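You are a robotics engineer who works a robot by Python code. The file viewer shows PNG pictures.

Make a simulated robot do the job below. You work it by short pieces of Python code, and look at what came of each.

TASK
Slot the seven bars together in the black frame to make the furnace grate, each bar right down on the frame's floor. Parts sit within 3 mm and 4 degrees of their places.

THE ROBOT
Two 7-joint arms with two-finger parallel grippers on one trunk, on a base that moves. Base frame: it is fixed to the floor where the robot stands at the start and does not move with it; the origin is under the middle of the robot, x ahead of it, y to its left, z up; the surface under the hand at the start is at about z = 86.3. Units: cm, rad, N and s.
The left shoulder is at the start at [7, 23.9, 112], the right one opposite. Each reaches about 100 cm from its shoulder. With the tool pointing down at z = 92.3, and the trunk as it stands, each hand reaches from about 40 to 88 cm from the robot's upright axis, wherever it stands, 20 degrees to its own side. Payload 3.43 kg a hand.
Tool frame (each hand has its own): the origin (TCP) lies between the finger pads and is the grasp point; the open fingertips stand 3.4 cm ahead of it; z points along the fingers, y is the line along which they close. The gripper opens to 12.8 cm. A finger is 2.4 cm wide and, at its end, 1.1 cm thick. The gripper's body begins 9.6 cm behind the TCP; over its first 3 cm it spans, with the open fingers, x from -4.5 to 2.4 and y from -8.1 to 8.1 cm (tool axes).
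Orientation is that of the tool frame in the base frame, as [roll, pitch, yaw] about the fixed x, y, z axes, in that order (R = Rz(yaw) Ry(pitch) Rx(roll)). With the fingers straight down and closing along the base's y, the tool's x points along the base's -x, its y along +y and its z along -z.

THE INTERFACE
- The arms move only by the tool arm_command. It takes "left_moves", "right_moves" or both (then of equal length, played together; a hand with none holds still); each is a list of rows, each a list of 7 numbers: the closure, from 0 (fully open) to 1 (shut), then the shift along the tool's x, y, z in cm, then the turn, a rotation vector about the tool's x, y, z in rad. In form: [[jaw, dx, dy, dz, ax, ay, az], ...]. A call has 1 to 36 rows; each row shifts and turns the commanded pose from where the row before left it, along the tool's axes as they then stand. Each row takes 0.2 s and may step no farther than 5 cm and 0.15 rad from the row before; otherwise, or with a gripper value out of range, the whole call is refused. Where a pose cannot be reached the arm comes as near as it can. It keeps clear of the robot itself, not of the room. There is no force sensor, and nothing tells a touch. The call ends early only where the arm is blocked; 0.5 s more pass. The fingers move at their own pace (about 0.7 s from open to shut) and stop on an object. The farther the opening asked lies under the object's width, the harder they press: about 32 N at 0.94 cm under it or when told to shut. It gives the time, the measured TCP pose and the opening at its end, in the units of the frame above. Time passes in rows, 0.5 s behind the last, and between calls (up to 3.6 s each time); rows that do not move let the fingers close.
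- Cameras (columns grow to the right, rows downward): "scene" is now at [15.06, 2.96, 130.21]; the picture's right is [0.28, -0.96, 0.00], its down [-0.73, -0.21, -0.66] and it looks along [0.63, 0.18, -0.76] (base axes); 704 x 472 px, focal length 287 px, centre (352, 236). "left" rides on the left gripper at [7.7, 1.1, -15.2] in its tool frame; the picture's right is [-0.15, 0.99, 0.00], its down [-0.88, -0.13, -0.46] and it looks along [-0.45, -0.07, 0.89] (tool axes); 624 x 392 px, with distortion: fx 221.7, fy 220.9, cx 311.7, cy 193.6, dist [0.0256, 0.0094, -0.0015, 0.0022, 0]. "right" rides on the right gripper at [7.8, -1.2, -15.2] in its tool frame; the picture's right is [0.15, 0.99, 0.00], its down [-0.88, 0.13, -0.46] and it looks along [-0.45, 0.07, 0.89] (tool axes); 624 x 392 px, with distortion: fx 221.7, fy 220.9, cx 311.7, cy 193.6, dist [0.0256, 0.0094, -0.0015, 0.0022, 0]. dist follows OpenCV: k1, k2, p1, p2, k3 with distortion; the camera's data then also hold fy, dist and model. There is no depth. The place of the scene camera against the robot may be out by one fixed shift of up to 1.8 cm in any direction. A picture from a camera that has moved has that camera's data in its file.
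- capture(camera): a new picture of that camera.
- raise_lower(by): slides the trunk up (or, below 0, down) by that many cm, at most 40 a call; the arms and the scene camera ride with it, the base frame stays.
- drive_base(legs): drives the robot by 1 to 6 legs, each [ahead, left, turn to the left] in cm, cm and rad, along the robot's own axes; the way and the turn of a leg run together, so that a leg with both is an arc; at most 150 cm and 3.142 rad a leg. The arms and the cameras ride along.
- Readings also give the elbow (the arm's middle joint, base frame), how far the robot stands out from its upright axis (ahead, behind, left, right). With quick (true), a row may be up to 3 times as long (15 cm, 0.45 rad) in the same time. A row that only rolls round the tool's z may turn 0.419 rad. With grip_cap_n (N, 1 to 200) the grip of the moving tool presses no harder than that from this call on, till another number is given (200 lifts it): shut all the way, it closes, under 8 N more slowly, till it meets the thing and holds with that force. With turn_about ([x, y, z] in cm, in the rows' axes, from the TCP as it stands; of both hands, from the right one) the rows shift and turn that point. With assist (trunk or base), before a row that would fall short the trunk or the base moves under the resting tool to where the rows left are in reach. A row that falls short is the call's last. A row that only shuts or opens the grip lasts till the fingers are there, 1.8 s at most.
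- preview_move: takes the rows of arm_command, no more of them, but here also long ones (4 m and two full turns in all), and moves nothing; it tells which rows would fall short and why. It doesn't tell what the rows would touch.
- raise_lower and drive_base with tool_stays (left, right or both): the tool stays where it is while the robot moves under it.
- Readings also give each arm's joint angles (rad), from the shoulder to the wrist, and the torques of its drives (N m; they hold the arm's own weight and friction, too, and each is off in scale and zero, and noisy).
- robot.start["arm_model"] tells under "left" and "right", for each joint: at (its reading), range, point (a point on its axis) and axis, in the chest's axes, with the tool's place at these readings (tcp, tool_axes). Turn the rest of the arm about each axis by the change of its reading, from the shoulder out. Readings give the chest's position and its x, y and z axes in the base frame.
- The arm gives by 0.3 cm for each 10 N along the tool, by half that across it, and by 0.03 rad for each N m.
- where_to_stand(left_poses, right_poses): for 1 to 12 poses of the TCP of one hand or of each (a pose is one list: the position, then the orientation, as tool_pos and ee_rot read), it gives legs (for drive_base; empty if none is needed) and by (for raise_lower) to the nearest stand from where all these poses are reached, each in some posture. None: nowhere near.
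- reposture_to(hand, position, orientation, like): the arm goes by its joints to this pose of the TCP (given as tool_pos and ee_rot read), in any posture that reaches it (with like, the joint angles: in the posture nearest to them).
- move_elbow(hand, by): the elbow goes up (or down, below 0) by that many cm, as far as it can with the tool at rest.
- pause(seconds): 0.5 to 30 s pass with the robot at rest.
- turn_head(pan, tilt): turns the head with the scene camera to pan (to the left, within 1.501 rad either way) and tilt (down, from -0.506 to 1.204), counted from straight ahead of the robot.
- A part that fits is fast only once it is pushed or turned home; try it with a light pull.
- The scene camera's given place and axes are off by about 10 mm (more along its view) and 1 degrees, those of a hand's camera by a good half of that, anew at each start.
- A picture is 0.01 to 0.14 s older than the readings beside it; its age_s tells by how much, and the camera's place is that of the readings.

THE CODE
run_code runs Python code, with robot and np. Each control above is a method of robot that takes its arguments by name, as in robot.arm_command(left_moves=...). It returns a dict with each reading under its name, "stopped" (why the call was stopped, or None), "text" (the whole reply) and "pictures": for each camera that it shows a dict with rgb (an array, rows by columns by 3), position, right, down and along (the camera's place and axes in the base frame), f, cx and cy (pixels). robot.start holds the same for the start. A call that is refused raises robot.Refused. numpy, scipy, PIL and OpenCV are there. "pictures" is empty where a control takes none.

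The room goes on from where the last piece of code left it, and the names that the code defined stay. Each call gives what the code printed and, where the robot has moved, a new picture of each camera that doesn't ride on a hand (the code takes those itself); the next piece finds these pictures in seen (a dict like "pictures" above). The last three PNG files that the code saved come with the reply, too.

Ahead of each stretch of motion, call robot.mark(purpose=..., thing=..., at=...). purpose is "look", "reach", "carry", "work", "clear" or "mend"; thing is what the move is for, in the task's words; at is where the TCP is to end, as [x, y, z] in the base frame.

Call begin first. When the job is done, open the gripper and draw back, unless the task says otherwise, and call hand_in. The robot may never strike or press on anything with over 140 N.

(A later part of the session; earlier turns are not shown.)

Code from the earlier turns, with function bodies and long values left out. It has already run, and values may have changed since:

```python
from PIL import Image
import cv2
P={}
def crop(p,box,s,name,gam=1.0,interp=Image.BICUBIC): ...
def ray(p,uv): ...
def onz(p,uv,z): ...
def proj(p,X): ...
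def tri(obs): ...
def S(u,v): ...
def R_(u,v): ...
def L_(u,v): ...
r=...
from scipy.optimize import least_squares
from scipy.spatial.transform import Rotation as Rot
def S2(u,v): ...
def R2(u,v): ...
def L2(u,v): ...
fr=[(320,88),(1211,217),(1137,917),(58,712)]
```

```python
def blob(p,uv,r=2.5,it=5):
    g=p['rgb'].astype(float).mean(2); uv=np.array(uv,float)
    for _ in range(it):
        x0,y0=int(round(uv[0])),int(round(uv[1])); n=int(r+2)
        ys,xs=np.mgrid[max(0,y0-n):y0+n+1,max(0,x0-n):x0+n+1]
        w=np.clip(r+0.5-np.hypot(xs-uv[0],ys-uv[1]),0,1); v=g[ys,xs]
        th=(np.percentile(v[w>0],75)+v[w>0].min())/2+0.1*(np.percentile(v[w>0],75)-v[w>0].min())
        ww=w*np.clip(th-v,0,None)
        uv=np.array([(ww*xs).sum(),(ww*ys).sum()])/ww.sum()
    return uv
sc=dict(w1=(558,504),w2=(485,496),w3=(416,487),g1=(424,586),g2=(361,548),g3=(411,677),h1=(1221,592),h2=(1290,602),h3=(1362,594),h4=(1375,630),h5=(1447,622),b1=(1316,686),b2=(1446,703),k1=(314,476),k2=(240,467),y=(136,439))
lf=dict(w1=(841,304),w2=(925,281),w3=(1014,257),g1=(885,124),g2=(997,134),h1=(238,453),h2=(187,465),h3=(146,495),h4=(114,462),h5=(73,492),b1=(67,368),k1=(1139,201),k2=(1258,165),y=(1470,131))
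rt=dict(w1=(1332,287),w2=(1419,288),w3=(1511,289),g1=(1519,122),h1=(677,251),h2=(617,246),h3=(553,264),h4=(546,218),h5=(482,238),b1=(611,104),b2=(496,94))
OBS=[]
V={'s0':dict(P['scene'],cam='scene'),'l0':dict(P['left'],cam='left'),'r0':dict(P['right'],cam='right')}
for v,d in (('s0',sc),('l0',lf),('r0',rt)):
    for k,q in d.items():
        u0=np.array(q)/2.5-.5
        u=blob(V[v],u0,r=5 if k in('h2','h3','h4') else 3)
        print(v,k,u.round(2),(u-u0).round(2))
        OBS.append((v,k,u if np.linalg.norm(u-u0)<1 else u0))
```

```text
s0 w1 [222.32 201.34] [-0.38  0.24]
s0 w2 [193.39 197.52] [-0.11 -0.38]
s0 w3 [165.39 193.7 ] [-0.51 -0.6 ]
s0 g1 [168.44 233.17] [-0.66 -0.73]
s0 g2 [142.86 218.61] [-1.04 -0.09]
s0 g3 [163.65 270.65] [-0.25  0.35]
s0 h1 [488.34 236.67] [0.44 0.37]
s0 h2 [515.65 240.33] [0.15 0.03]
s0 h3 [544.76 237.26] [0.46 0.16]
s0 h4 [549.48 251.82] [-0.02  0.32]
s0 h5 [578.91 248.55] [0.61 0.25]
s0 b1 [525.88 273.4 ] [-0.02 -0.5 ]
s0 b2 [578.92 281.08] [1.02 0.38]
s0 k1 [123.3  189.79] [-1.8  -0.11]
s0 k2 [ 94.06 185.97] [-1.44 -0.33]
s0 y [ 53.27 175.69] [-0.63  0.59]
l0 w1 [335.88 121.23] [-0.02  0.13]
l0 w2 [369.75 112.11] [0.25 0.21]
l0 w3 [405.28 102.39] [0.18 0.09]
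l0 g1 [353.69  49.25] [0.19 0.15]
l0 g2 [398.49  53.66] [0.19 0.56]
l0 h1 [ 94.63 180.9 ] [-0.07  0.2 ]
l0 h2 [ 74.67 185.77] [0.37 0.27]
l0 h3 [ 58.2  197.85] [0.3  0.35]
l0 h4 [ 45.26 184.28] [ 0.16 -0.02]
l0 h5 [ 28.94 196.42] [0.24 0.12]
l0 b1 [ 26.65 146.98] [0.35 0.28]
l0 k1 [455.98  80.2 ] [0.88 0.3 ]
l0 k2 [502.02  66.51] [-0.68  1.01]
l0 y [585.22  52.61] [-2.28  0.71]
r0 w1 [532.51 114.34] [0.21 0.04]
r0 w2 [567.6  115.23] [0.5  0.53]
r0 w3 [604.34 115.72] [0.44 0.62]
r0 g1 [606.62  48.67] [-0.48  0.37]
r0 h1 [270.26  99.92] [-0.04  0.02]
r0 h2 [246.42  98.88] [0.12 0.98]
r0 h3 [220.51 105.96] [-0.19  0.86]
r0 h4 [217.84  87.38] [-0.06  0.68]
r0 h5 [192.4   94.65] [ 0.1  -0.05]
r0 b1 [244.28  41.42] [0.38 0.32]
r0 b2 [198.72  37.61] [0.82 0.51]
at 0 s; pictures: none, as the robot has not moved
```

```python
OBS=[o for o in OBS if o[1] not in ('y','k2')]
def corr(p,c):
    R=np.c_[p['right'],p['down'],p['along']]
    U,_,Vt=np.linalg.svd(R);R=U@Vt
    q=dict(p); q['position']=p['position']+R@c[:3]
    R2_=R@Rot.from_rotvec(c[3:6]).as_matrix()
    q['right'],q['down'],q['along']=R2_.T
    return q
bars=[('S1l',(112,888),(1050,230),(738,208)),('S1r',(920,993),(385,207),(122,370)),('S2l',(175,738),(988,424),(808,380)),('S2r',(940,830),(350,395),(218,530)),('S3l',(230,595),(930,602),(875,538)),('S3r',(970,682),(325,574),(305,682)),('S4l',(280,465),(882,770),(938,683)),('S4r',(990,545),(295,742),(385,818)),('L5l',(195,332),(940,925),(1095,795)),('L5r',(1148,435),(160,886),(362,968)),('L6l',(245,222),(892,1067),(1140,925)),('L6r',(1160,320),(135,1030),(432,1085)),('L7l',(290,120),(848,1198),(1182,1052)),('L7r',(1178,210),(115,1165),None)]
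O=list(OBS)
for k,s,r,l in bars:
    O+=[('s0',k,S(*s)),('r0',k,R_(*r))]+([('l0',k,L_(*l))] if l else [])
for k,s,r,l in [('FL',(320,88),(1103,311),(1208,541)),('FR',(1211,217),(93,279),(524,733)),('NR',(1137,917),None,(57,18)),('iFL',(347,123),(1081,252),(1158,506)),('iFR',(1162,248),(152,219),(526,689)),('iNR',(1102,862),None,(128,55))]:
    O+=[('s0',k,S2(*s)),('l0',k,L2(*l))]+([('r0',k,R2(*r))] if r else [])
names=sorted(set(o[1] for o in O))
X0={k:tri([(V[v],u) for v,kk,u in O if kk==k])[0] for k in names}
cams=['scene','left','right']
sig={'scene':np.r_[1.1,1.1,1.3,[0.012]*3],'left':np.r_[[0.4]*3,[0.007]*3],'right':np.r_[[0.4]*3,[0.007]*3]}
def res(x):
    C={c:x[6*i:6*i+6] for i,c in enumerate(cams)}
    X={k:x[18+3*i:21+3*i] for i,k in enumerate(names)}
    W={v:corr(V[v],C[V[v]['cam']]) for v in V}
    r=[(proj(W[v],X[k])[0]-u)/0.4 for v,k,u in O]
    r+=[C[c]/sig[c] for c in cams]
    for grp in (['w1','w2','w3'],['h1','h2','h3','h4','h5'],['g1','g2'],[b[0] for b in bars],['FL','FR','NR','iFL','iFR','iNR']):
        z=np.array([X[k][2] for k in grp]); r.append((z-z.mean())/0.05)
    return np.concatenate(r)
x0=np.r_[np.zeros(18),np.concatenate([X0[k] if k!='g3' else [35,39,87] for k in names])]
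s=least_squares(res,x0,loss='soft_l1')
C={c:s.x[6*i:6*i+6] for i,c in enumerate(cams)}
for c in cams: print(c,C[c].round(4))
XX={k:s.x[18+3*i:21+3*i] for i,k in enumerate(names)}
for k in names: print(k,XX[k].round(2))
print(np.sqrt(np.mean(s.fun[:2*len(O)]**2))*0.4)
```

```text
scene [-1.0884  2.4743  2.0554 -0.0165 -0.0089  0.0091]
left [-0.1035  0.0658 -0.1302  0.0049  0.0035  0.0092]
right [-0.001   0.0788  0.0107 -0.0051  0.0046 -0.0031]
FL [38.21 23.96 88.02]
FR [40.11  5.27 87.99]
L5l [57.24 25.55 88.95]
L5r [58.92  7.53 88.99]
L6l [60.67 25.86 88.95]
L6r [62.33  7.81 88.98]
L7l [64.12 26.14 88.96]
L7r [65.86  8.14 88.96]
NR [26.46  3.87 88.  ]
S1l [43.76 21.74 88.95]
S1r [45.07  8.64 89.  ]
S2l [47.18 22.06 88.95]
S2r [48.43  9.01 88.99]
S3l [50.62 22.38 88.96]
S3r [51.88  9.35 89.01]
S4l [54.07 22.81 88.95]
S4r [55.31  9.7  89.  ]
b1 [ 44.82 -14.86  88.9 ]
b2 [ 45.55 -22.33  88.88]
g1 [37.8  46.54 87.12]
g2 [39.65 53.81 87.1 ]
g3 [33.23 47.93 80.66]
h1 [ 53.52 -10.35  86.23]
h2 [ 54.03 -15.09  86.2 ]
h3 [ 56.22 -20.25  86.19]
h4 [ 52.86 -20.6   86.19]
h5 [ 55.01 -25.65  86.19]
iFL [37.45 23.06 88.04]
iFR [39.13  6.04 88.02]
iNR [27.13  4.69 87.98]
k1 [45.36 63.64 87.31]
w1 [48.84 42.52 86.22]
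w2 [48.22 49.09 86.22]
w3 [47.59 55.68 86.23]
0.37764635910141864
at 0 s; pictures: none, as the robot has not moved
```

```python
R0=np.diag([-1.,1,-1])
def Rz(a): return Rot.from_euler('z',a,degrees=True).as_matrix()
def Rt(phi): return Rz(phi)@R0
def rpy(R): return Rot.from_matrix(R).as_euler('xyz')
def pose(r,h): return np.array(r[h+'_tool_pos'],float),Rot.from_euler('xyz',r[h+'_ee_rot']).as_matrix()
def rows_from(p,R,seq):
    out=[]
    for j,q,Q in seq:
        out.append([float(j)]+list(map(float,R.T@(np.array(q)-p)))+list(map(float,Rot.from_matrix(R.T@Q).as_rotvec())))
        p,R=np.array(q,float),Q
    return out
st=robot.start
plan=[((54.7,16.2,97),-85),((54.7,16.2,91),-85),((33,12.5,96),6),((33,12.5,90),6),((33,12.5,96),6),((65,17,97),95),((65,17,91),95),((32,14.5,96),96),((32,14.5,90),96),((32,20,96),6),((32,20,90),6),((36,14.5,96),-84),((36,14.5,90),-84),((31,8,90),6),((28.3,14,96),96),((28.3,14,90),96)]
for h in ('left','right'):
    p,R=pose(st,h)
    for i in (0,):
        for pl in (plan[:7],[plan[5]]+plan[7:11],[plan[0]]+plan[11:]):
            rr=rows_from(p,R,[(0,q,Rt(a)) for q,a in pl])
            try:
                o=robot.preview_move(**{h+'_moves':rr}); print(h,o['text'])
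            except Exception as e: print(h,e)
    try:
        ps=[list(map(float,q))+list(map(float,rpy(Rt(a)))) for q,a in plan if q[2]<95]
        print(robot.where_to_stand(**{h+'_poses':ps})['text'])
    except Exception as e: print(e)
```

```text
left left hand would fall short: row 3, 4, 5, 6, 7 (row 3: joint 2, 4 at its end (1 is at the shoulder); short by 2.2 cm and 0.14 rad; another posture of the arm reaches the last pose; with assist the robot looks for a place from which the rows are in reach)
left left hand would fall short: row 1, 2, 3, 4, 5 (row 1: joint 1, 2 at its end (1 is at the shoulder); short by 3.0 cm and 0.157 rad; the last pose is in reach with the trunk moved by -20.0 cm; with assist the robot looks for a place from which the rows are in reach)
left left hand would fall short: row 3, 4, 5, 6 (row 3: joint 2, 4 at its end (1 is at the shoulder); short by 3.0 cm and 0.0 rad; the last pose is in reach with the trunk moved by -20.0 cm; with assist the robot looks for a place from which the rows are in reach)
legs: []
by: -20.0
right right hand would fall short: row 6, 7 (row 6: joint 7 at its end (1 is at the shoulder); short by 7.6 cm and 0.367 rad; another posture of the arm reaches the last pose; with assist the robot looks for a place from which the rows are in reach)
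right right hand would fall short: row 1, 2 (row 1: joint 7 at its end (1 is at the shoulder); short by 9.7 cm and 0.524 rad; another posture of the arm reaches the last pose; with assist the robot looks for a place from which the rows are in reach)
right every row is in reach
legs: [[7.5, 0.0, 0.0], [0.0, 0.0, 0.262]]
by: 0.0
at 0 s; pictures: scene
```

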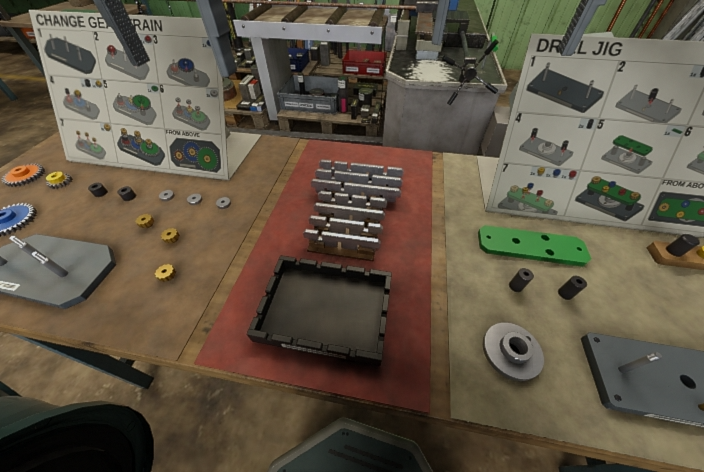

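```python
from PIL import ImageDraw
def overlay(p,box,s,name,lines=(),pts=(),gam=0.8,col=(0,255,0),save=True):
    a=p['rgb'].astype(float)/255
    im=Image.fromarray((a**gam*255).astype(np.uint8)).crop(box)
    im=im.resize((int(im.width*s),int(im.height*s)),Image.BICUBIC);d=ImageDraw.Draw(im)
    f=lambda X:(proj(p,X)+.5-np.array(box[:2]))*s
    for A,B in lines:
        q=f(np.linspace(A,B,6)); d.line([tuple(x) for x in q],fill=col,width=1)
    for X in pts:
        q=f(X)[0]; d.ellipse([q[0]-3,q[1]-3,q[0]+3,q[1]+3],outline=(255,0,255))
    if save: im.save(name)
    return im
p,R=pose(st,'right')
ln=[]
for sg in (1,-1):
    y0=sg*6.4;y1=sg*7.5
    c=[(1.2,y0,3.4),(-1.2,y0,3.4),(-1.2,y1,3.4),(1.2,y1,3.4)]
    for i in range(4): ln.append((p+R@c[i],p+R@c[(i+1)%4]))
    for x in (1.2,-1.2): ln.append((p+R@[x,y0,3.4],p+R@[x,y0,-5]))
overlay(V['r0'],(130,130,490,280),4.5,'a.png',ln)
W={v:corr(V[v],C[V[v]['cam']]) for v in V}
print('card R bottom',onz(W['s0'],np.array([1215,525])/2.5,85.8), 'card L bottom',onz(W['s0'],np.array([571,449])/2.5,85.8))
d=ray(W['s0'],np.array([1329,87])/2.5)[0]
for t in (45,50,55,60): print(W['s0']['position']+d*t)
pl=[((54.7,16.2,97),-85),((54.7,16.2,91),-85),((33,12.5,96),6),((33,12.5,90),6),((65,17,97),-85),((65,17,91),-85),((32,14.5,96),-84),((32,14.5,90),-84),((47.8,15.5,91),-85),((33,20,96),-174),((33,20,90),-174),((61.5,17,91),-85),((45,15.5,96),5),((36,14.5,96),96),((36,14.5,90),96),((40,15,96),5),((44.4,15,91),-85),((31,8,90),6),((58,16.5,91),-85),((28.3,14,90),-84),((51,16,91),-85),((33,17,90),-174)]
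for a,b in ((0,8),(8,15),(15,22)):
    print(robot.preview_move(right_moves=rows_from(p,R,[(0,q,Rt(a)) for q,a in pl[a:b]]))['text'])
```

```text
card R bottom [[ 61.13495461 -10.13642469  85.8       ]] card L bottom [[55.810552   45.62749438 85.8       ]]
[ 57.09055762  -4.96463603 116.44730201]
[ 61.85026805  -5.94491504 115.27077759]
[ 66.60997848  -6.92519404 114.09425316]
[ 71.36968891  -7.90547305 112.91772874]
every row is in reach
every row is in reach
every row is in reach
at 0 s; pictures: scene, a.png
```

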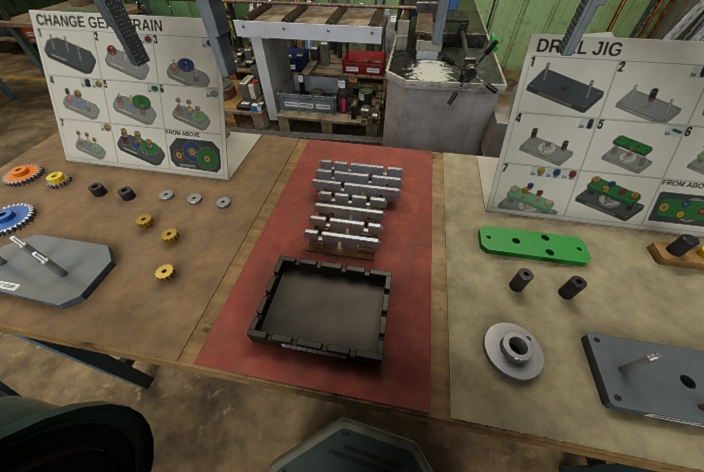

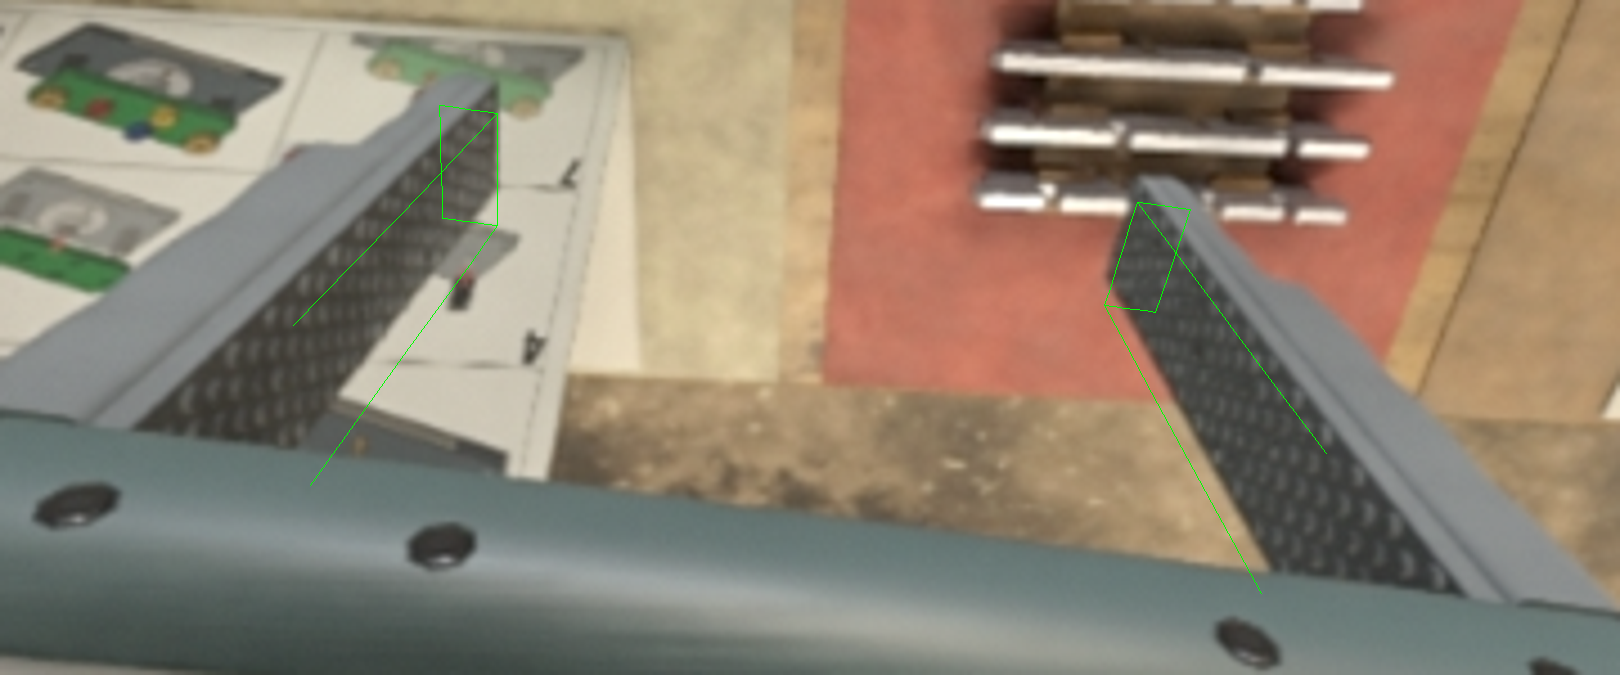

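```python
from scipy.interpolate import PchipInterpolator
import pickle
CMD={'p':pose(st,'right')[0],'R':pose(st,'right')[1],'phi':0.0,'jaw':0.0}
LOG=[]
def jaw_of(w): return 1-w/12.8
def show(r):
    p,R=pose(r,'right')
    e=Rot.from_matrix(R@Rt(CMD['phi']).T).as_rotvec()
    print('t',r['time'],'pos',p,'cmd',CMD['p'].round(2),'phi',round(CMD['phi'],2),'rot err deg',np.degrees(e).round(2),'open',r['right_opening'],'stopped',r['stopped'])
    print('  q',r['right_joint angles'],'tau',r['right_joint torques'],'elbow',r['right_elbow'],'chest',r['chest position'])
def plan_path(wps,jaw=None,v=3.5,w=0.135,nmin=2,ease=True,jaw_span=(0,1)):
    pts=np.array([list(CMD['p'])+[CMD['phi']]]+[list(q) for q in wps],float)
    d=np.maximum(np.linalg.norm(np.diff(pts[:,:3],axis=0),axis=1)/v,np.abs(np.radians(np.diff(pts[:,3])))/w)+1e-6
    t=np.r_[0,np.cumsum(d)]
    f=PchipInterpolator(t,pts,axis=0)
    tt=np.linspace(0,t[-1],400);Q=f(tt)
    ds=np.maximum(np.linalg.norm(np.diff(Q[:,:3],axis=0),axis=1)/v,np.abs(np.radians(np.diff(Q[:,3])))/w)+1e-9
    s=np.r_[0,np.cumsum(ds)]
    n=max(nmin,int(np.ceil(s[-1]))+(2 if ease else 0))
    wt=np.ones(n)
    if ease and n>=4: wt[0]=.45;wt[-1]=.3;wt[-2]=.7
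    elif ease and n>=2: wt[-1]=.5
    u=np.cumsum(wt)/wt.sum()
    Q=f(np.interp(u*s[-1],s,tt))
    j1=CMD['jaw'] if jaw is None else jaw
    js=CMD['jaw']+(j1-CMD['jaw'])*np.clip((u-jaw_span[0])/(jaw_span[1]-jaw_span[0]),0,1)
    return [(j,q[:3],Rt(q[3])) for j,q in zip(js,Q)],Q[-1],j1
def go(wps,jaw=None,extra=None,**kw):
    seq,q,j1=plan_path(wps,jaw,**kw)
    rows=rows_from(CMD['p'],CMD['R'],seq)
    r=robot.arm_command(right_moves=rows,**(extra or {}))
    CMD.update(p=q[:3].copy(),R=Rt(q[3]),phi=float(q[3]),jaw=j1)
    LOG.append(r);show(r)
    if r['stopped'] or 'short' in r['text']: print(r['text'])
    return r
def snap(name,cam='right'):
    r=robot.capture(camera=cam)
    V[name]=dict(r['pictures'][cam],cam=cam)
    src=r if 'right_tool_pos' in r else LOG[-1]
    V[name]['tool']=pose(src,'right');V[name]['open']=src['right_opening']
    return r
V['r0']['tool']=pose(st,'right');V['r0']['open']=12.8
robot.mark(purpose='reach',thing='short bar with three top slots',at=[54.7,16.2,90.8])
r=go([(55.2,10,110,-45)],jaw=0.45)
r=snap('r1');print(r['text']);print(r.keys())
crop(V['r1'],(0,0,624,300),2.6,'a.png',0.75)
```

```text
t 3.2 pos [ 55.17  10.   110.33] cmd [ 55.2  10.  110. ] phi -45.0 rot err deg [-0.15 -0.02  0.16] open 7.07 stopped None
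  q [2.037, 0.045, -1.614, 1.426, -1.11, 1.616, -0.977] tau [19.95, 3.89, 11.03, -5.02, 0.1, 0.54, -0.11] elbow [45.5, -22.67, 131.42] chest [0.38, 0.2, 112.01]
taken
dict_keys(['stopped', 'text', 'taken', 'pictures'])
at 3 s; pictures: scene, a.png
```

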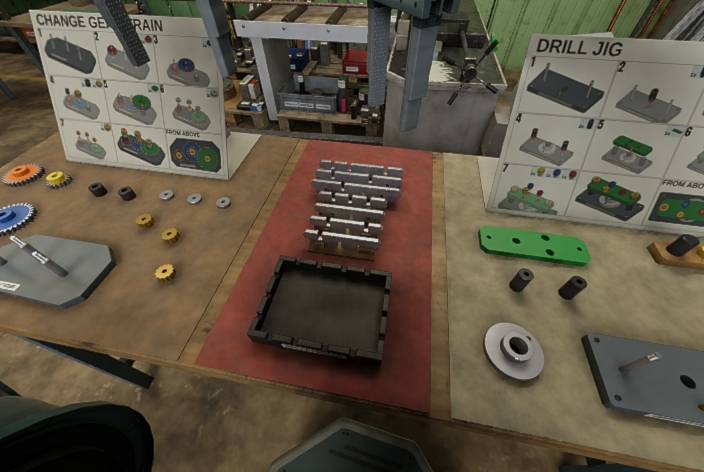

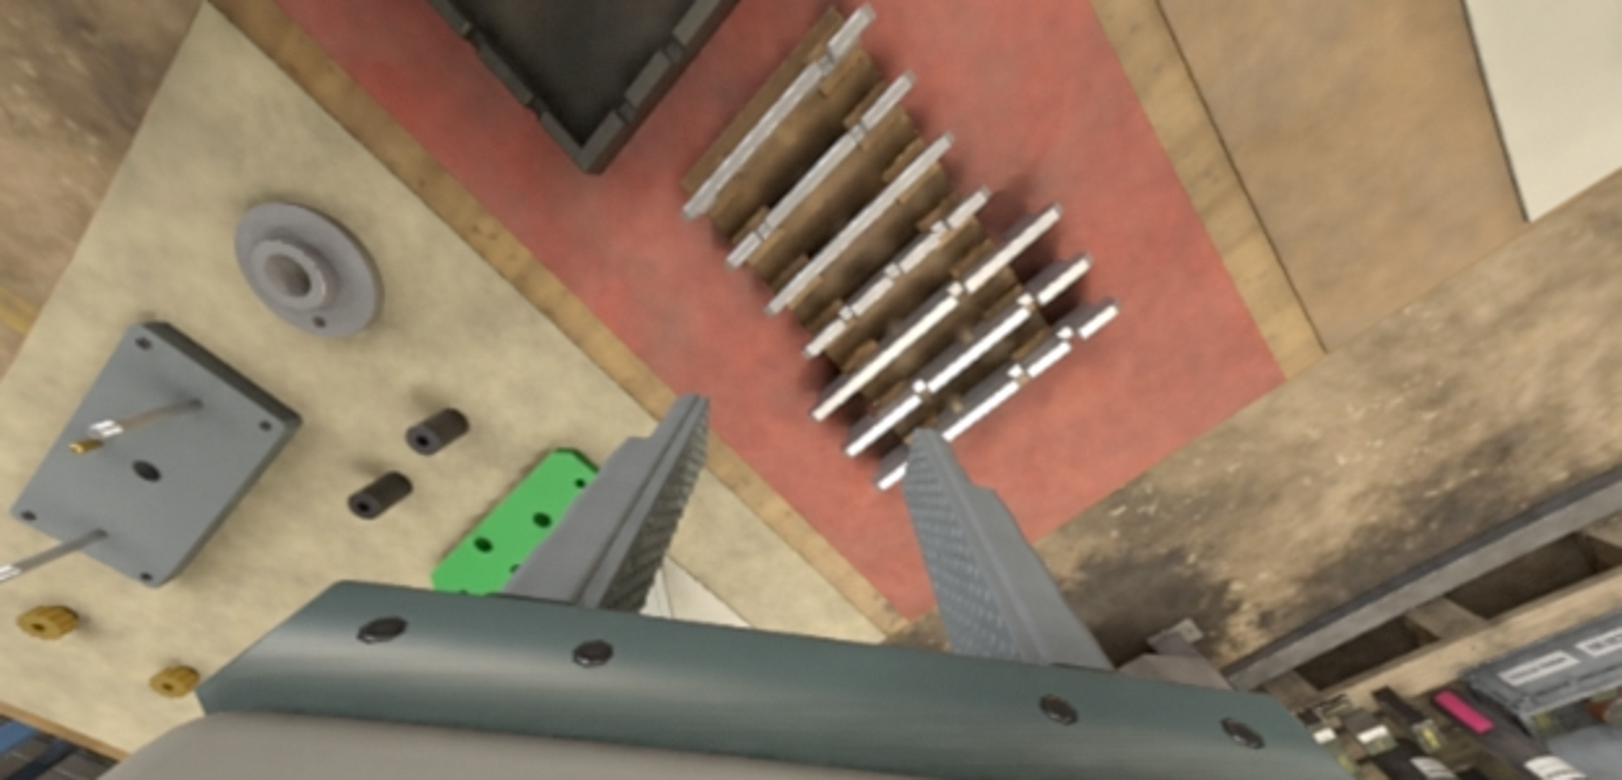

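```python
r=go([(54.7,16.2,97,-85)],jaw=jaw_of(2.4))
r=snap('r2')
crop(V['r2'],(0,0,624,300),2.6,'a.png',0.75)
crop(V['r2'],(200,20,440,230),6,'b.png',0.8)
for k in ('r0','r1','r2'):
    p,R=V[k]['tool'];print(R.T@(V[k]['position']-p),(R.T@np.c_[V[k]['right'],V[k]['down'],V[k]['along']]).round(4).T.ravel())
```

```text
t 5.7 pos [54.74 16.07 97.18] cmd [54.7 16.2 97. ] phi -85.0 rot err deg [ 0.07 -0.14 -0.18] open 2.37 stopped None
  q [1.937, -0.094, -1.808, 1.431, -1.168, 1.365, -0.216] tau [18.99, 6.01, 11.13, -4.86, -0.19, 0.32, 0.14] elbow [47.01, -16.75, 126.59] chest [0.42, 0.22, 111.96]
[  7.89678551  -1.06983539 -15.3746945 ] [ 1.457e-01  9.893e-01 -1.000e-04 -8.795e-01  1.294e-01 -4.579e-01
 -4.530e-01  6.680e-02  8.889e-01]
[  7.75147829  -1.31757536 -15.18345413] [ 1.456e-01  9.894e-01 -6.000e-04 -8.811e-01  1.295e-01 -4.548e-01
 -4.499e-01  6.670e-02  8.905e-01]
[  7.77152828  -1.37317174 -15.23584745] [ 0.1485  0.9889  0.0014 -0.8805  0.1329 -0.4548 -0.45    0.0663  0.8905]
at 6 s; pictures: scene, a.png, b.png
```

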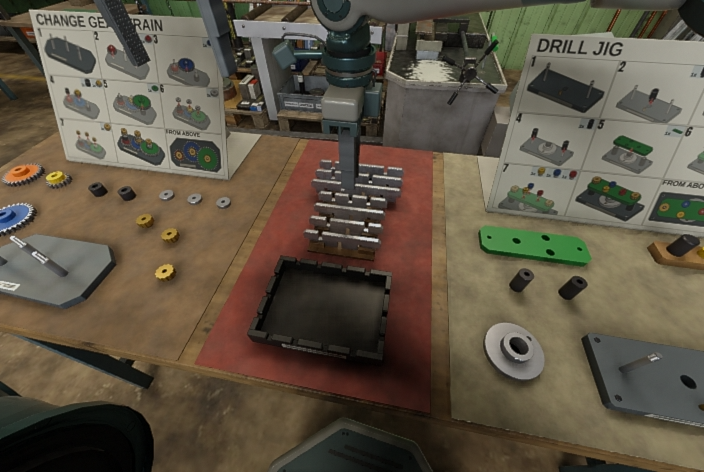

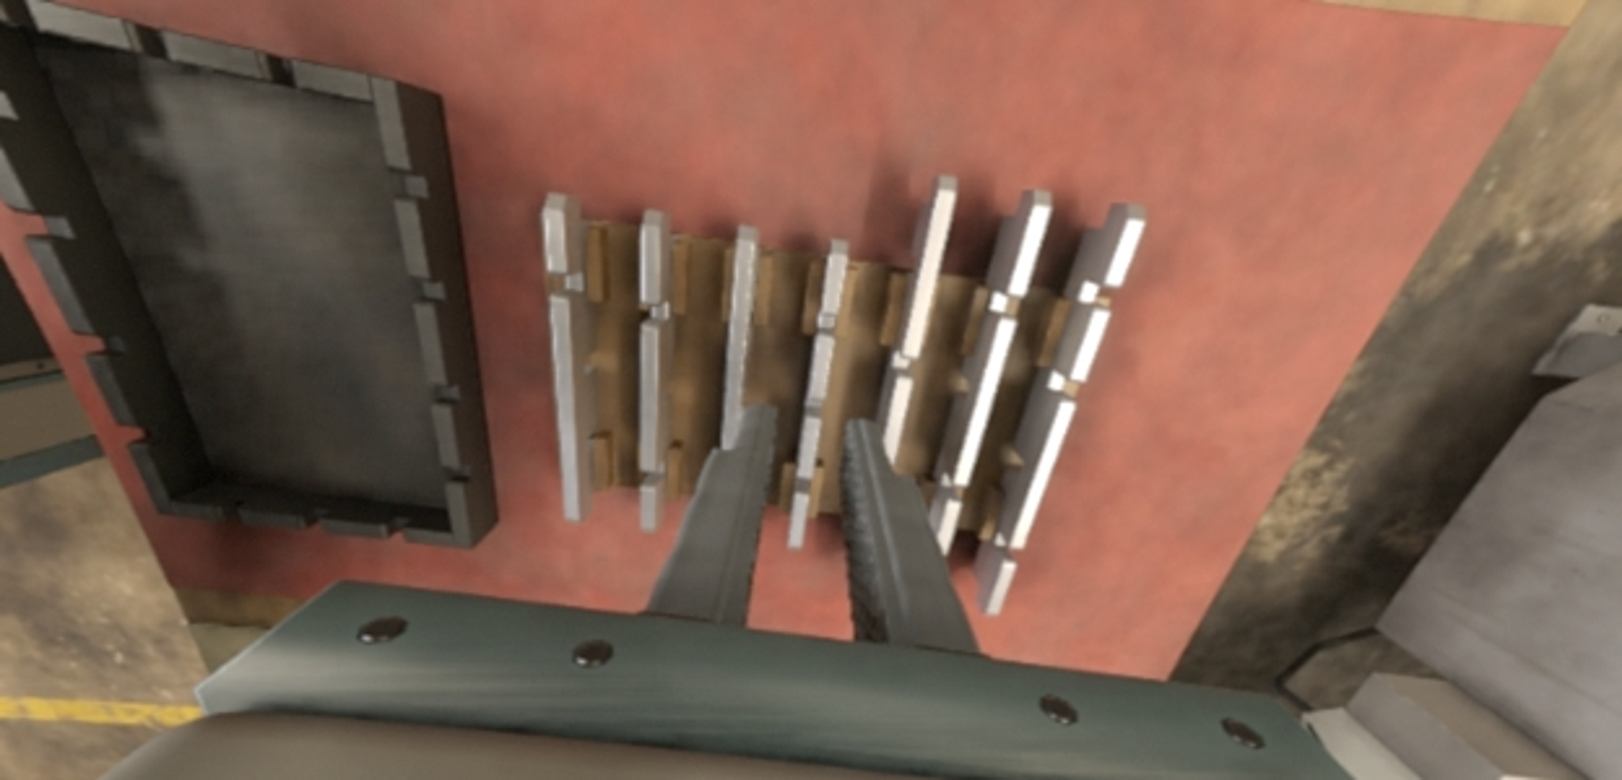

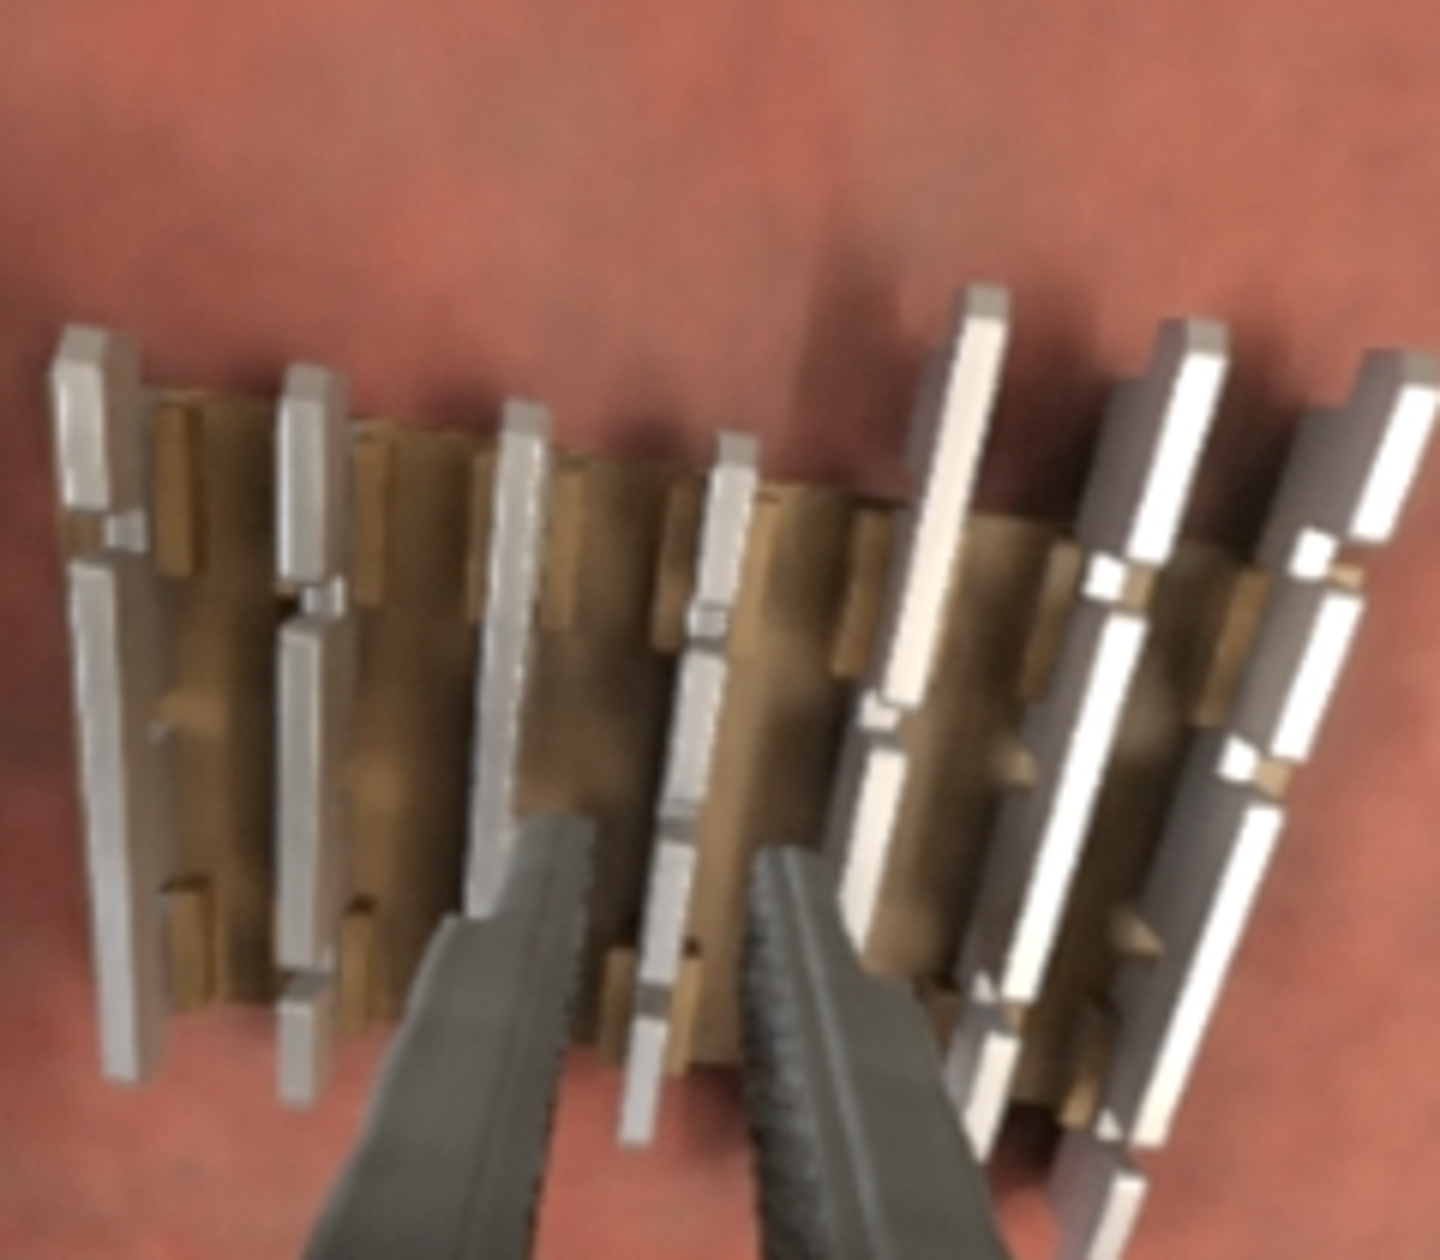

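```python
crop(V['r2'],(0,0,200,220),7,'a.png',0.55)
crop(V['r2'],(350,55,450,245),8,'b.png',0.8)
crop(V['r1'],(160,0,440,195),6,'c.png',0.7)
for k,(q,a) in (('r1',((55.2,10,110),-45)),('r2',((54.7,16.2,97),-85))):
    p,R=np.array(q),Rt(a);print(R.T@(V[k]['position']-p),(R.T@np.c_[V[k]['right'],V[k]['down'],V[k]['along']]).round(4).T.ravel())
for i in range(3):
    r=robot.capture(camera='right');print(r['pictures']['right']['position'],r['pictures']['right']['right'])
```

```text
[  7.7993878   -1.33643182 -15.5       ] [ 0.1484  0.989   0.0013 -0.8798  0.1327 -0.4564 -0.4515  0.0665  0.8897]
[  7.62759094  -1.36038833 -15.42      ] [ 0.1454  0.9893 -0.0013 -0.8814  0.129  -0.4543 -0.4494  0.0672  0.8908]
[ 52.68  23.68 112.42] [0.9729 0.2311 0.0013]
[ 52.68  23.68 112.42] [0.9729 0.2311 0.0013]
[ 52.68  23.68 112.42] [0.9729 0.2311 0.0013]
at 6 s; pictures: a.png, b.png, c.png
```

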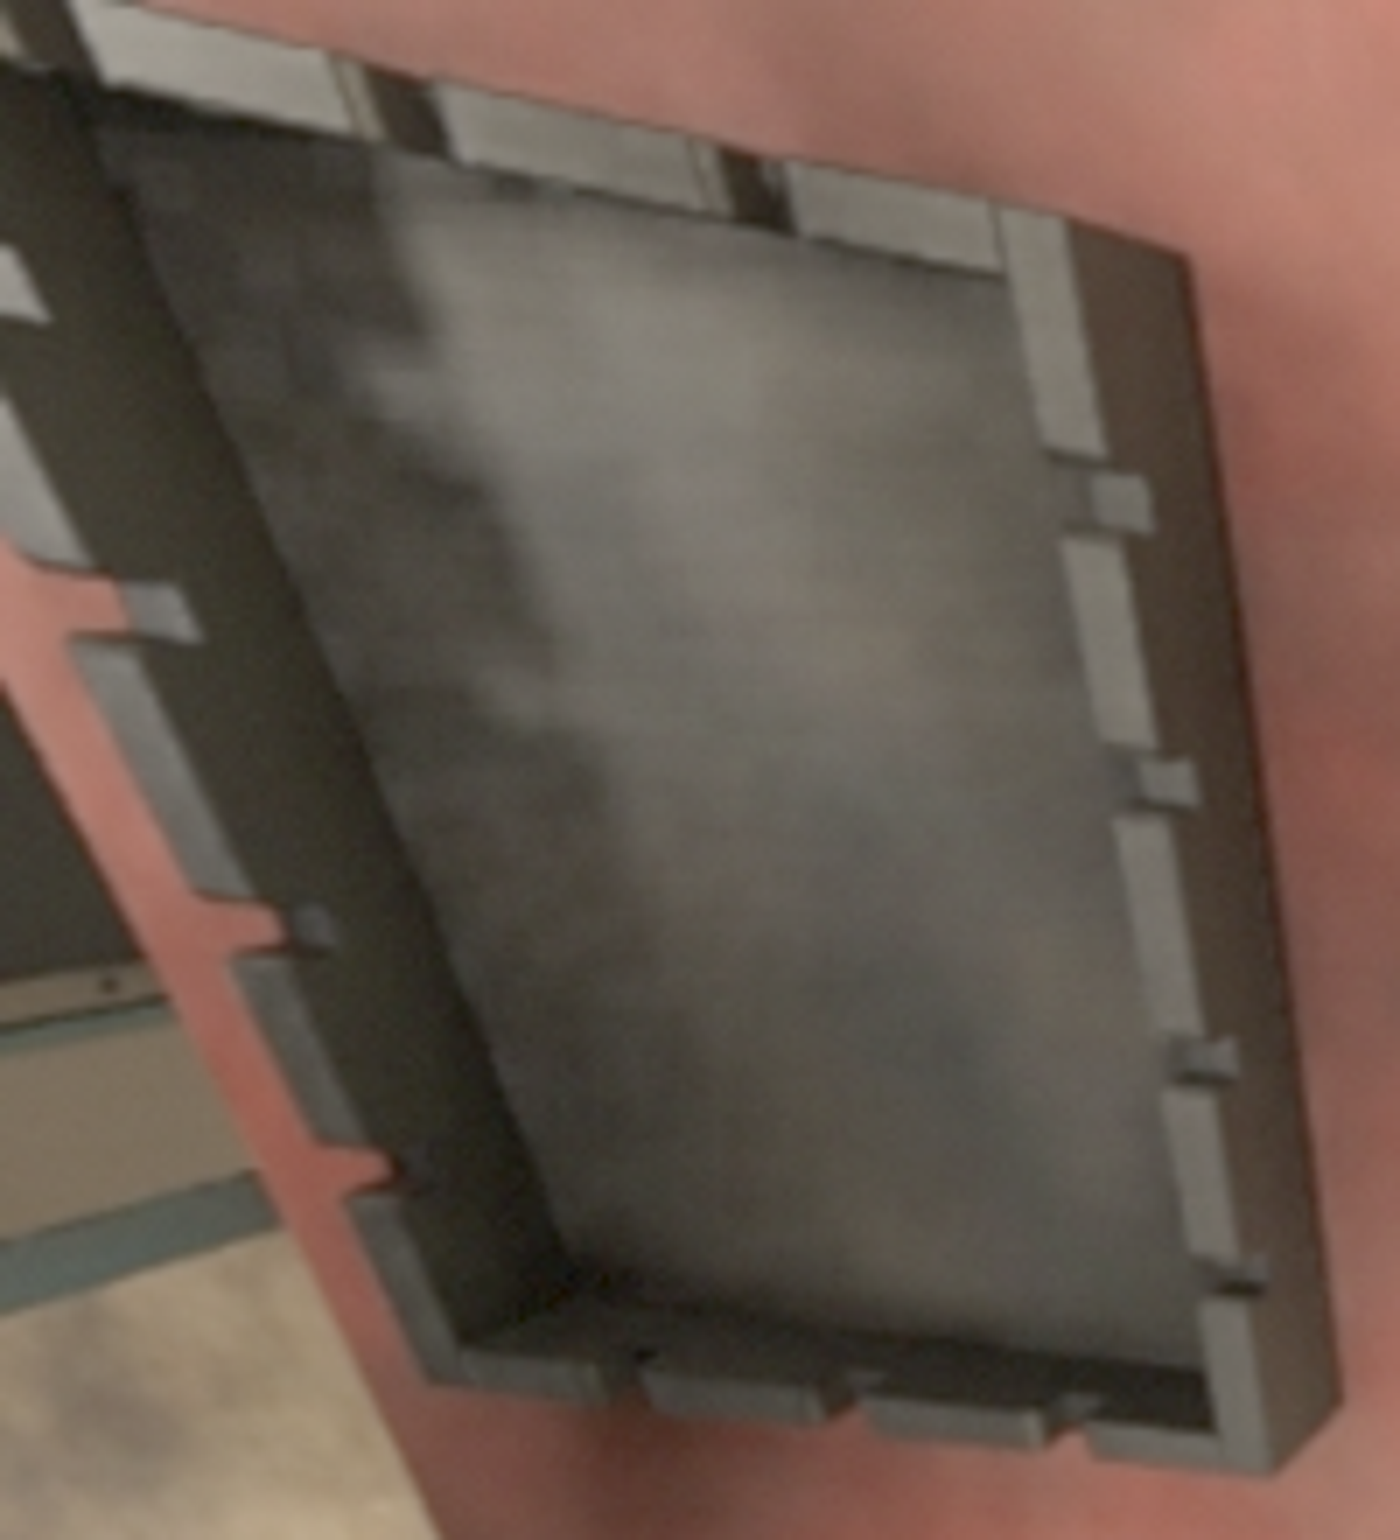

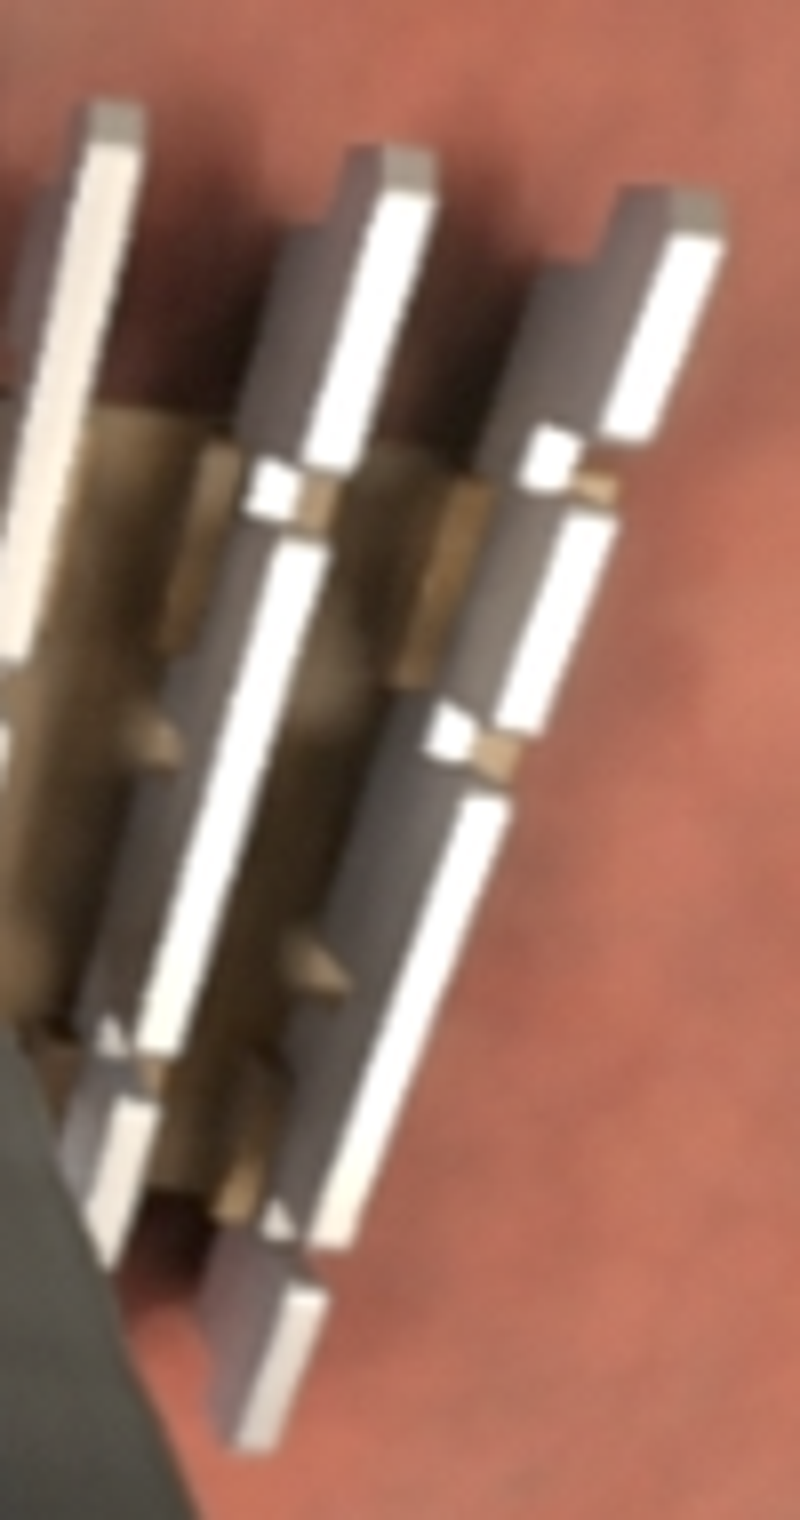

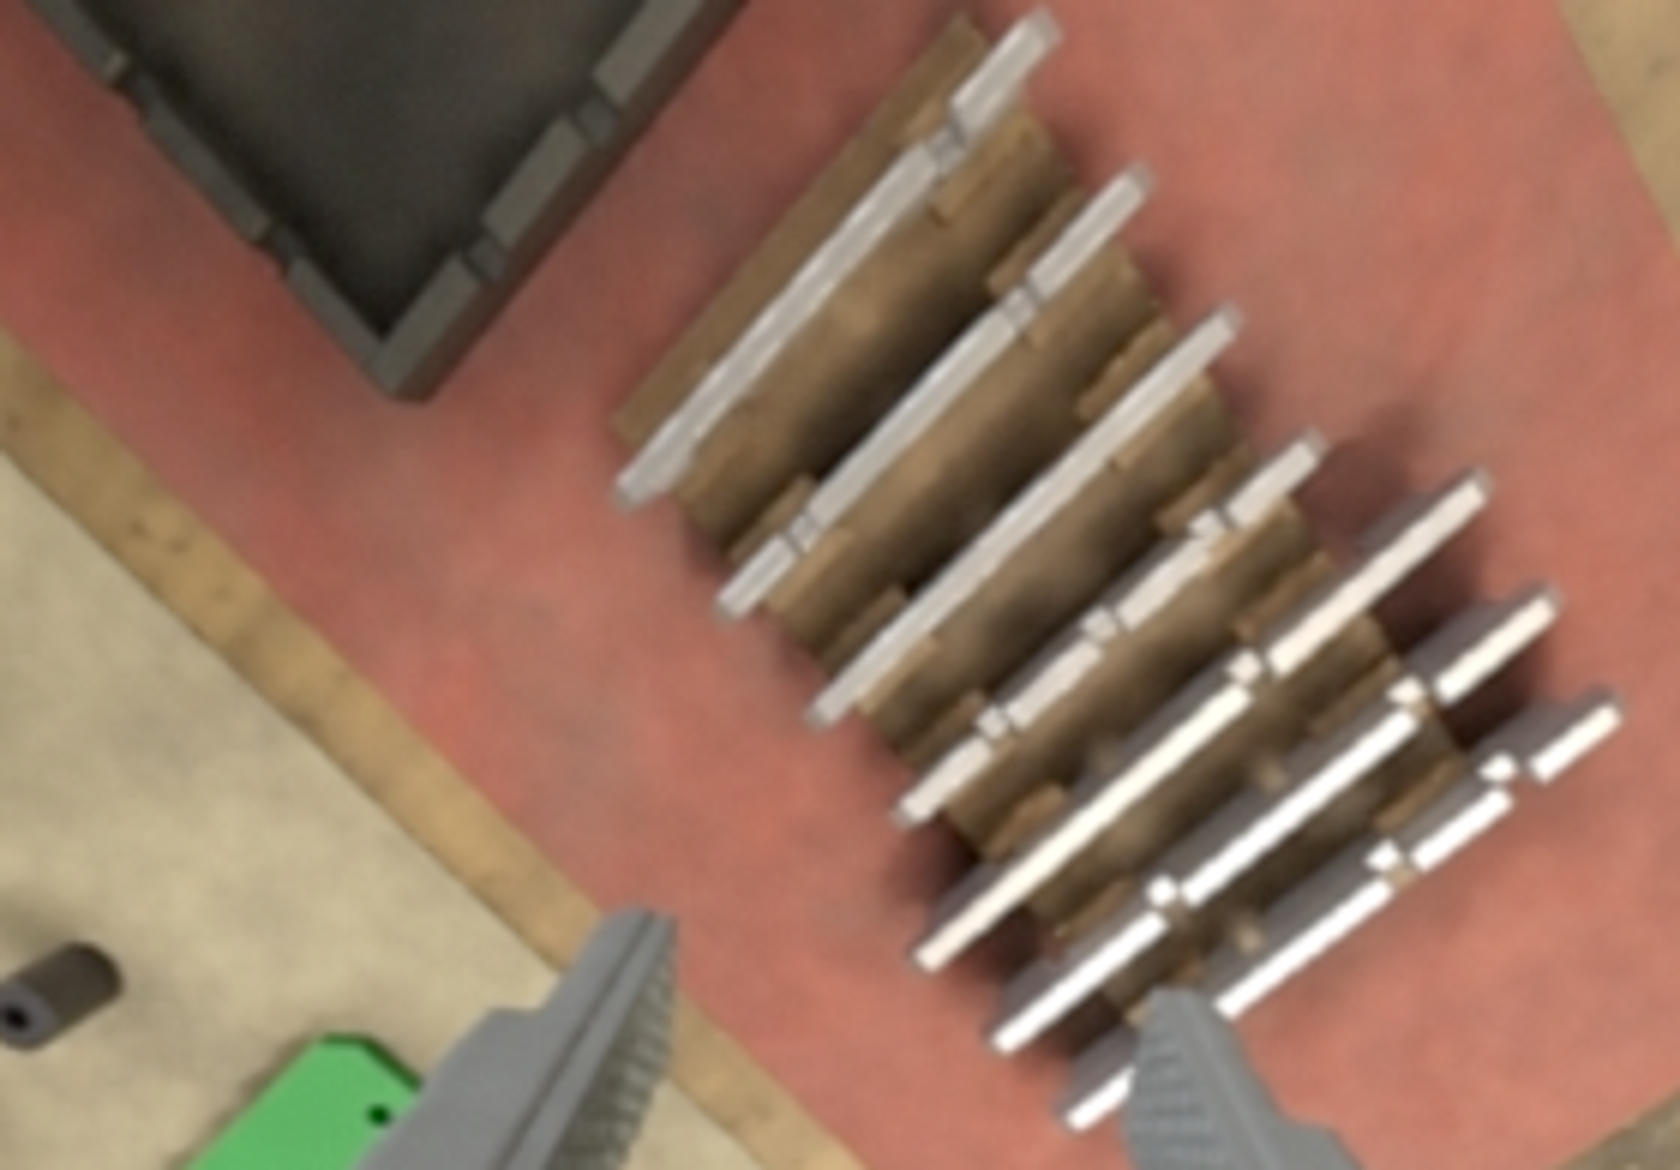

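```python
def cv(u,v,x0,y0,s): return np.array([x0+u/s-.5,y0+v/s-.5])
O=[o for o in O if o[1]!='g3' and o[0] in('s0','l0','r0')]
for k,q in dict(S1l=(78,365),S1r=(122,1075),S2l=(303,400),S2r=(297,1098),S3l=(523,432),S4l=(736,464),S4r=(636,1140),L5l=(985,320),L6l=(1203,355),L7l=(1417,388)).items(): O.append(('r2',k,cv(*q,200,20,6)))
O.append(('r2','L7r',cv(252,1448,350,55,8)))
for k,q in dict(FL=(1065,218),FR=(1275,1475),NR=(432,1382),iFL=(1003,273),iFR=(1215,1432),iNR=(462,1345)).items(): O.append(('r2',k,cv(*q,0,0,7)))
for k,q in dict(S1l=(1035,20),S1r=(628,490),S2l=(1135,180),S2r=(728,607),S3l=(1228,320),S3r=(822,710),S4l=(1310,445),S4r=(905,815),L5l=(1481,485),L5r=(921,965),L6l=(1552,602),L6r=(997,1047),L7l=(1614,710),L7r=(1070,1124),FR=(388,395),iFR=(380,340)).items(): O.append(('r1',k,cv(*q,160,0,6)))
for k,q in dict(h1=(580,483),h2=(542,520),h4=(483,545),b1=(423,440),b2=(364,506)).items(): O.append(('r1',k,blob(V['r1'],cv(*q,0,0,2.6),r=5 if k in('h2','h4') else 3)))
names=sorted(set(o[1] for o in O));vn=['s0','l0','r0','r1','r2']
def res(x):
    C={c:x[6*i:6*i+6] for i,c in enumerate(cams)}
    D={v:x[18+6*i:24+6*i] for i,v in enumerate(vn)};n0=18+6*len(vn)
    X={k:x[n0+3*i:n0+3+3*i] for i,k in enumerate(names)}
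    W={v:corr(V[v],C[V[v]['cam']]+D[v]) for v in vn}
    r=[(proj(W[v],X[k])[0]-u)/0.4 for v,k,u in O]
    r+=[C[c]/sig[c] for c in cams]+[D[v]/np.r_[[.07]*3,[.002]*3] for v in vn]
    for grp in (['w1','w2','w3'],['h1','h2','h3','h4','h5'],['g1','g2'],[b[0] for b in bars],['FL','FR','NR','iFL','iFR','iNR']):
        z=np.array([X[k][2] for k in grp]); r.append((z-z.mean())/0.05)
    return np.concatenate(r)
x0=np.r_[np.concatenate([C[c] for c in cams]),np.zeros(6*len(vn)),np.concatenate([XX[k] for k in names])]
s=least_squares(res,x0,loss='soft_l1')
C={c:s.x[6*i:6*i+6] for i,c in enumerate(cams)}
D={v:s.x[18+6*i:24+6*i] for i,v in enumerate(vn)}
for c in cams: print(c,C[c].round(4))
for v in vn: print(v,D[v].round(4))
n0=18+6*len(vn)
XX={k:s.x[n0+3*i:n0+3+3*i] for i,k in enumerate(names)}
for k in names: print(k,XX[k].round(2))
print(np.sqrt(np.mean(s.fun[:2*len(O)]**2))*0.4)
W={v:corr(V[v],C[V[v]['cam']]+D[v]) for v in vn}
p,R=V['r0']['tool']
overlay(corr(V['r0'],C['right']),(130,130,490,280),4.5,'a.png',ln)
```

```text
scene [-1.0951  2.5252  1.986  -0.016  -0.0053  0.0087]
left [-0.2291 -0.0292 -0.1068  0.0026  0.0013  0.0092]
right [-0.0924 -0.0188 -0.11   -0.0069  0.0033 -0.0037]
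s0 [-0.0031  0.0041  0.0032 -0.0003 -0.0001  0.0002]
l0 [-0.0061 -0.0009 -0.0032  0.0002  0.0001  0.0005]
r0 [-0.0082 -0.0095  0.0101  0.0008 -0.001   0.0005]
r1 [ 0.0134  0.0184 -0.0085 -0.0005 -0.0001  0.0007]
r2 [-0.0078 -0.0091 -0.0048 -0.0007  0.0015 -0.002 ]
FL [38.17 23.73 88.07]
FR [40.02  5.11 88.06]
L5l [57.17 25.26 89.03]
L5r [58.89  7.3  89.06]
L6l [60.62 25.57 89.02]
L6r [62.3   7.59 89.04]
L7l [64.04 25.86 89.02]
L7r [65.83  7.95 89.02]
NR [26.42  3.73 88.04]
S1l [43.68 21.38 89.05]
S1r [44.98  8.54 89.04]
S2l [47.12 21.68 89.04]
S2r [48.39  8.87 89.04]
S3l [50.57 22.06 89.03]
S3r [51.8   9.2  89.07]
S4l [53.98 22.42 89.04]
S4r [55.28  9.5  89.04]
b1 [ 44.75 -15.06  88.96]
b2 [ 45.48 -22.54  88.96]
g1 [37.79 46.31 87.1 ]
g2 [39.66 53.57 87.08]
h1 [ 53.44 -10.56  86.32]
h2 [ 53.95 -15.31  86.3 ]
h3 [ 56.13 -20.47  86.29]
h4 [ 52.77 -20.81  86.28]
h5 [ 54.92 -25.87  86.29]
iFL [37.39 22.91 88.09]
iFR [39.07  5.83 88.09]
iNR [27.07  4.63 88.03]
k1 [45.37 63.4  87.26]
w1 [48.82 42.29 86.2 ]
w2 [48.21 48.85 86.21]
w3 [47.59 55.42 86.21]
0.4386195070004146
at 6 s; pictures: a.png
```

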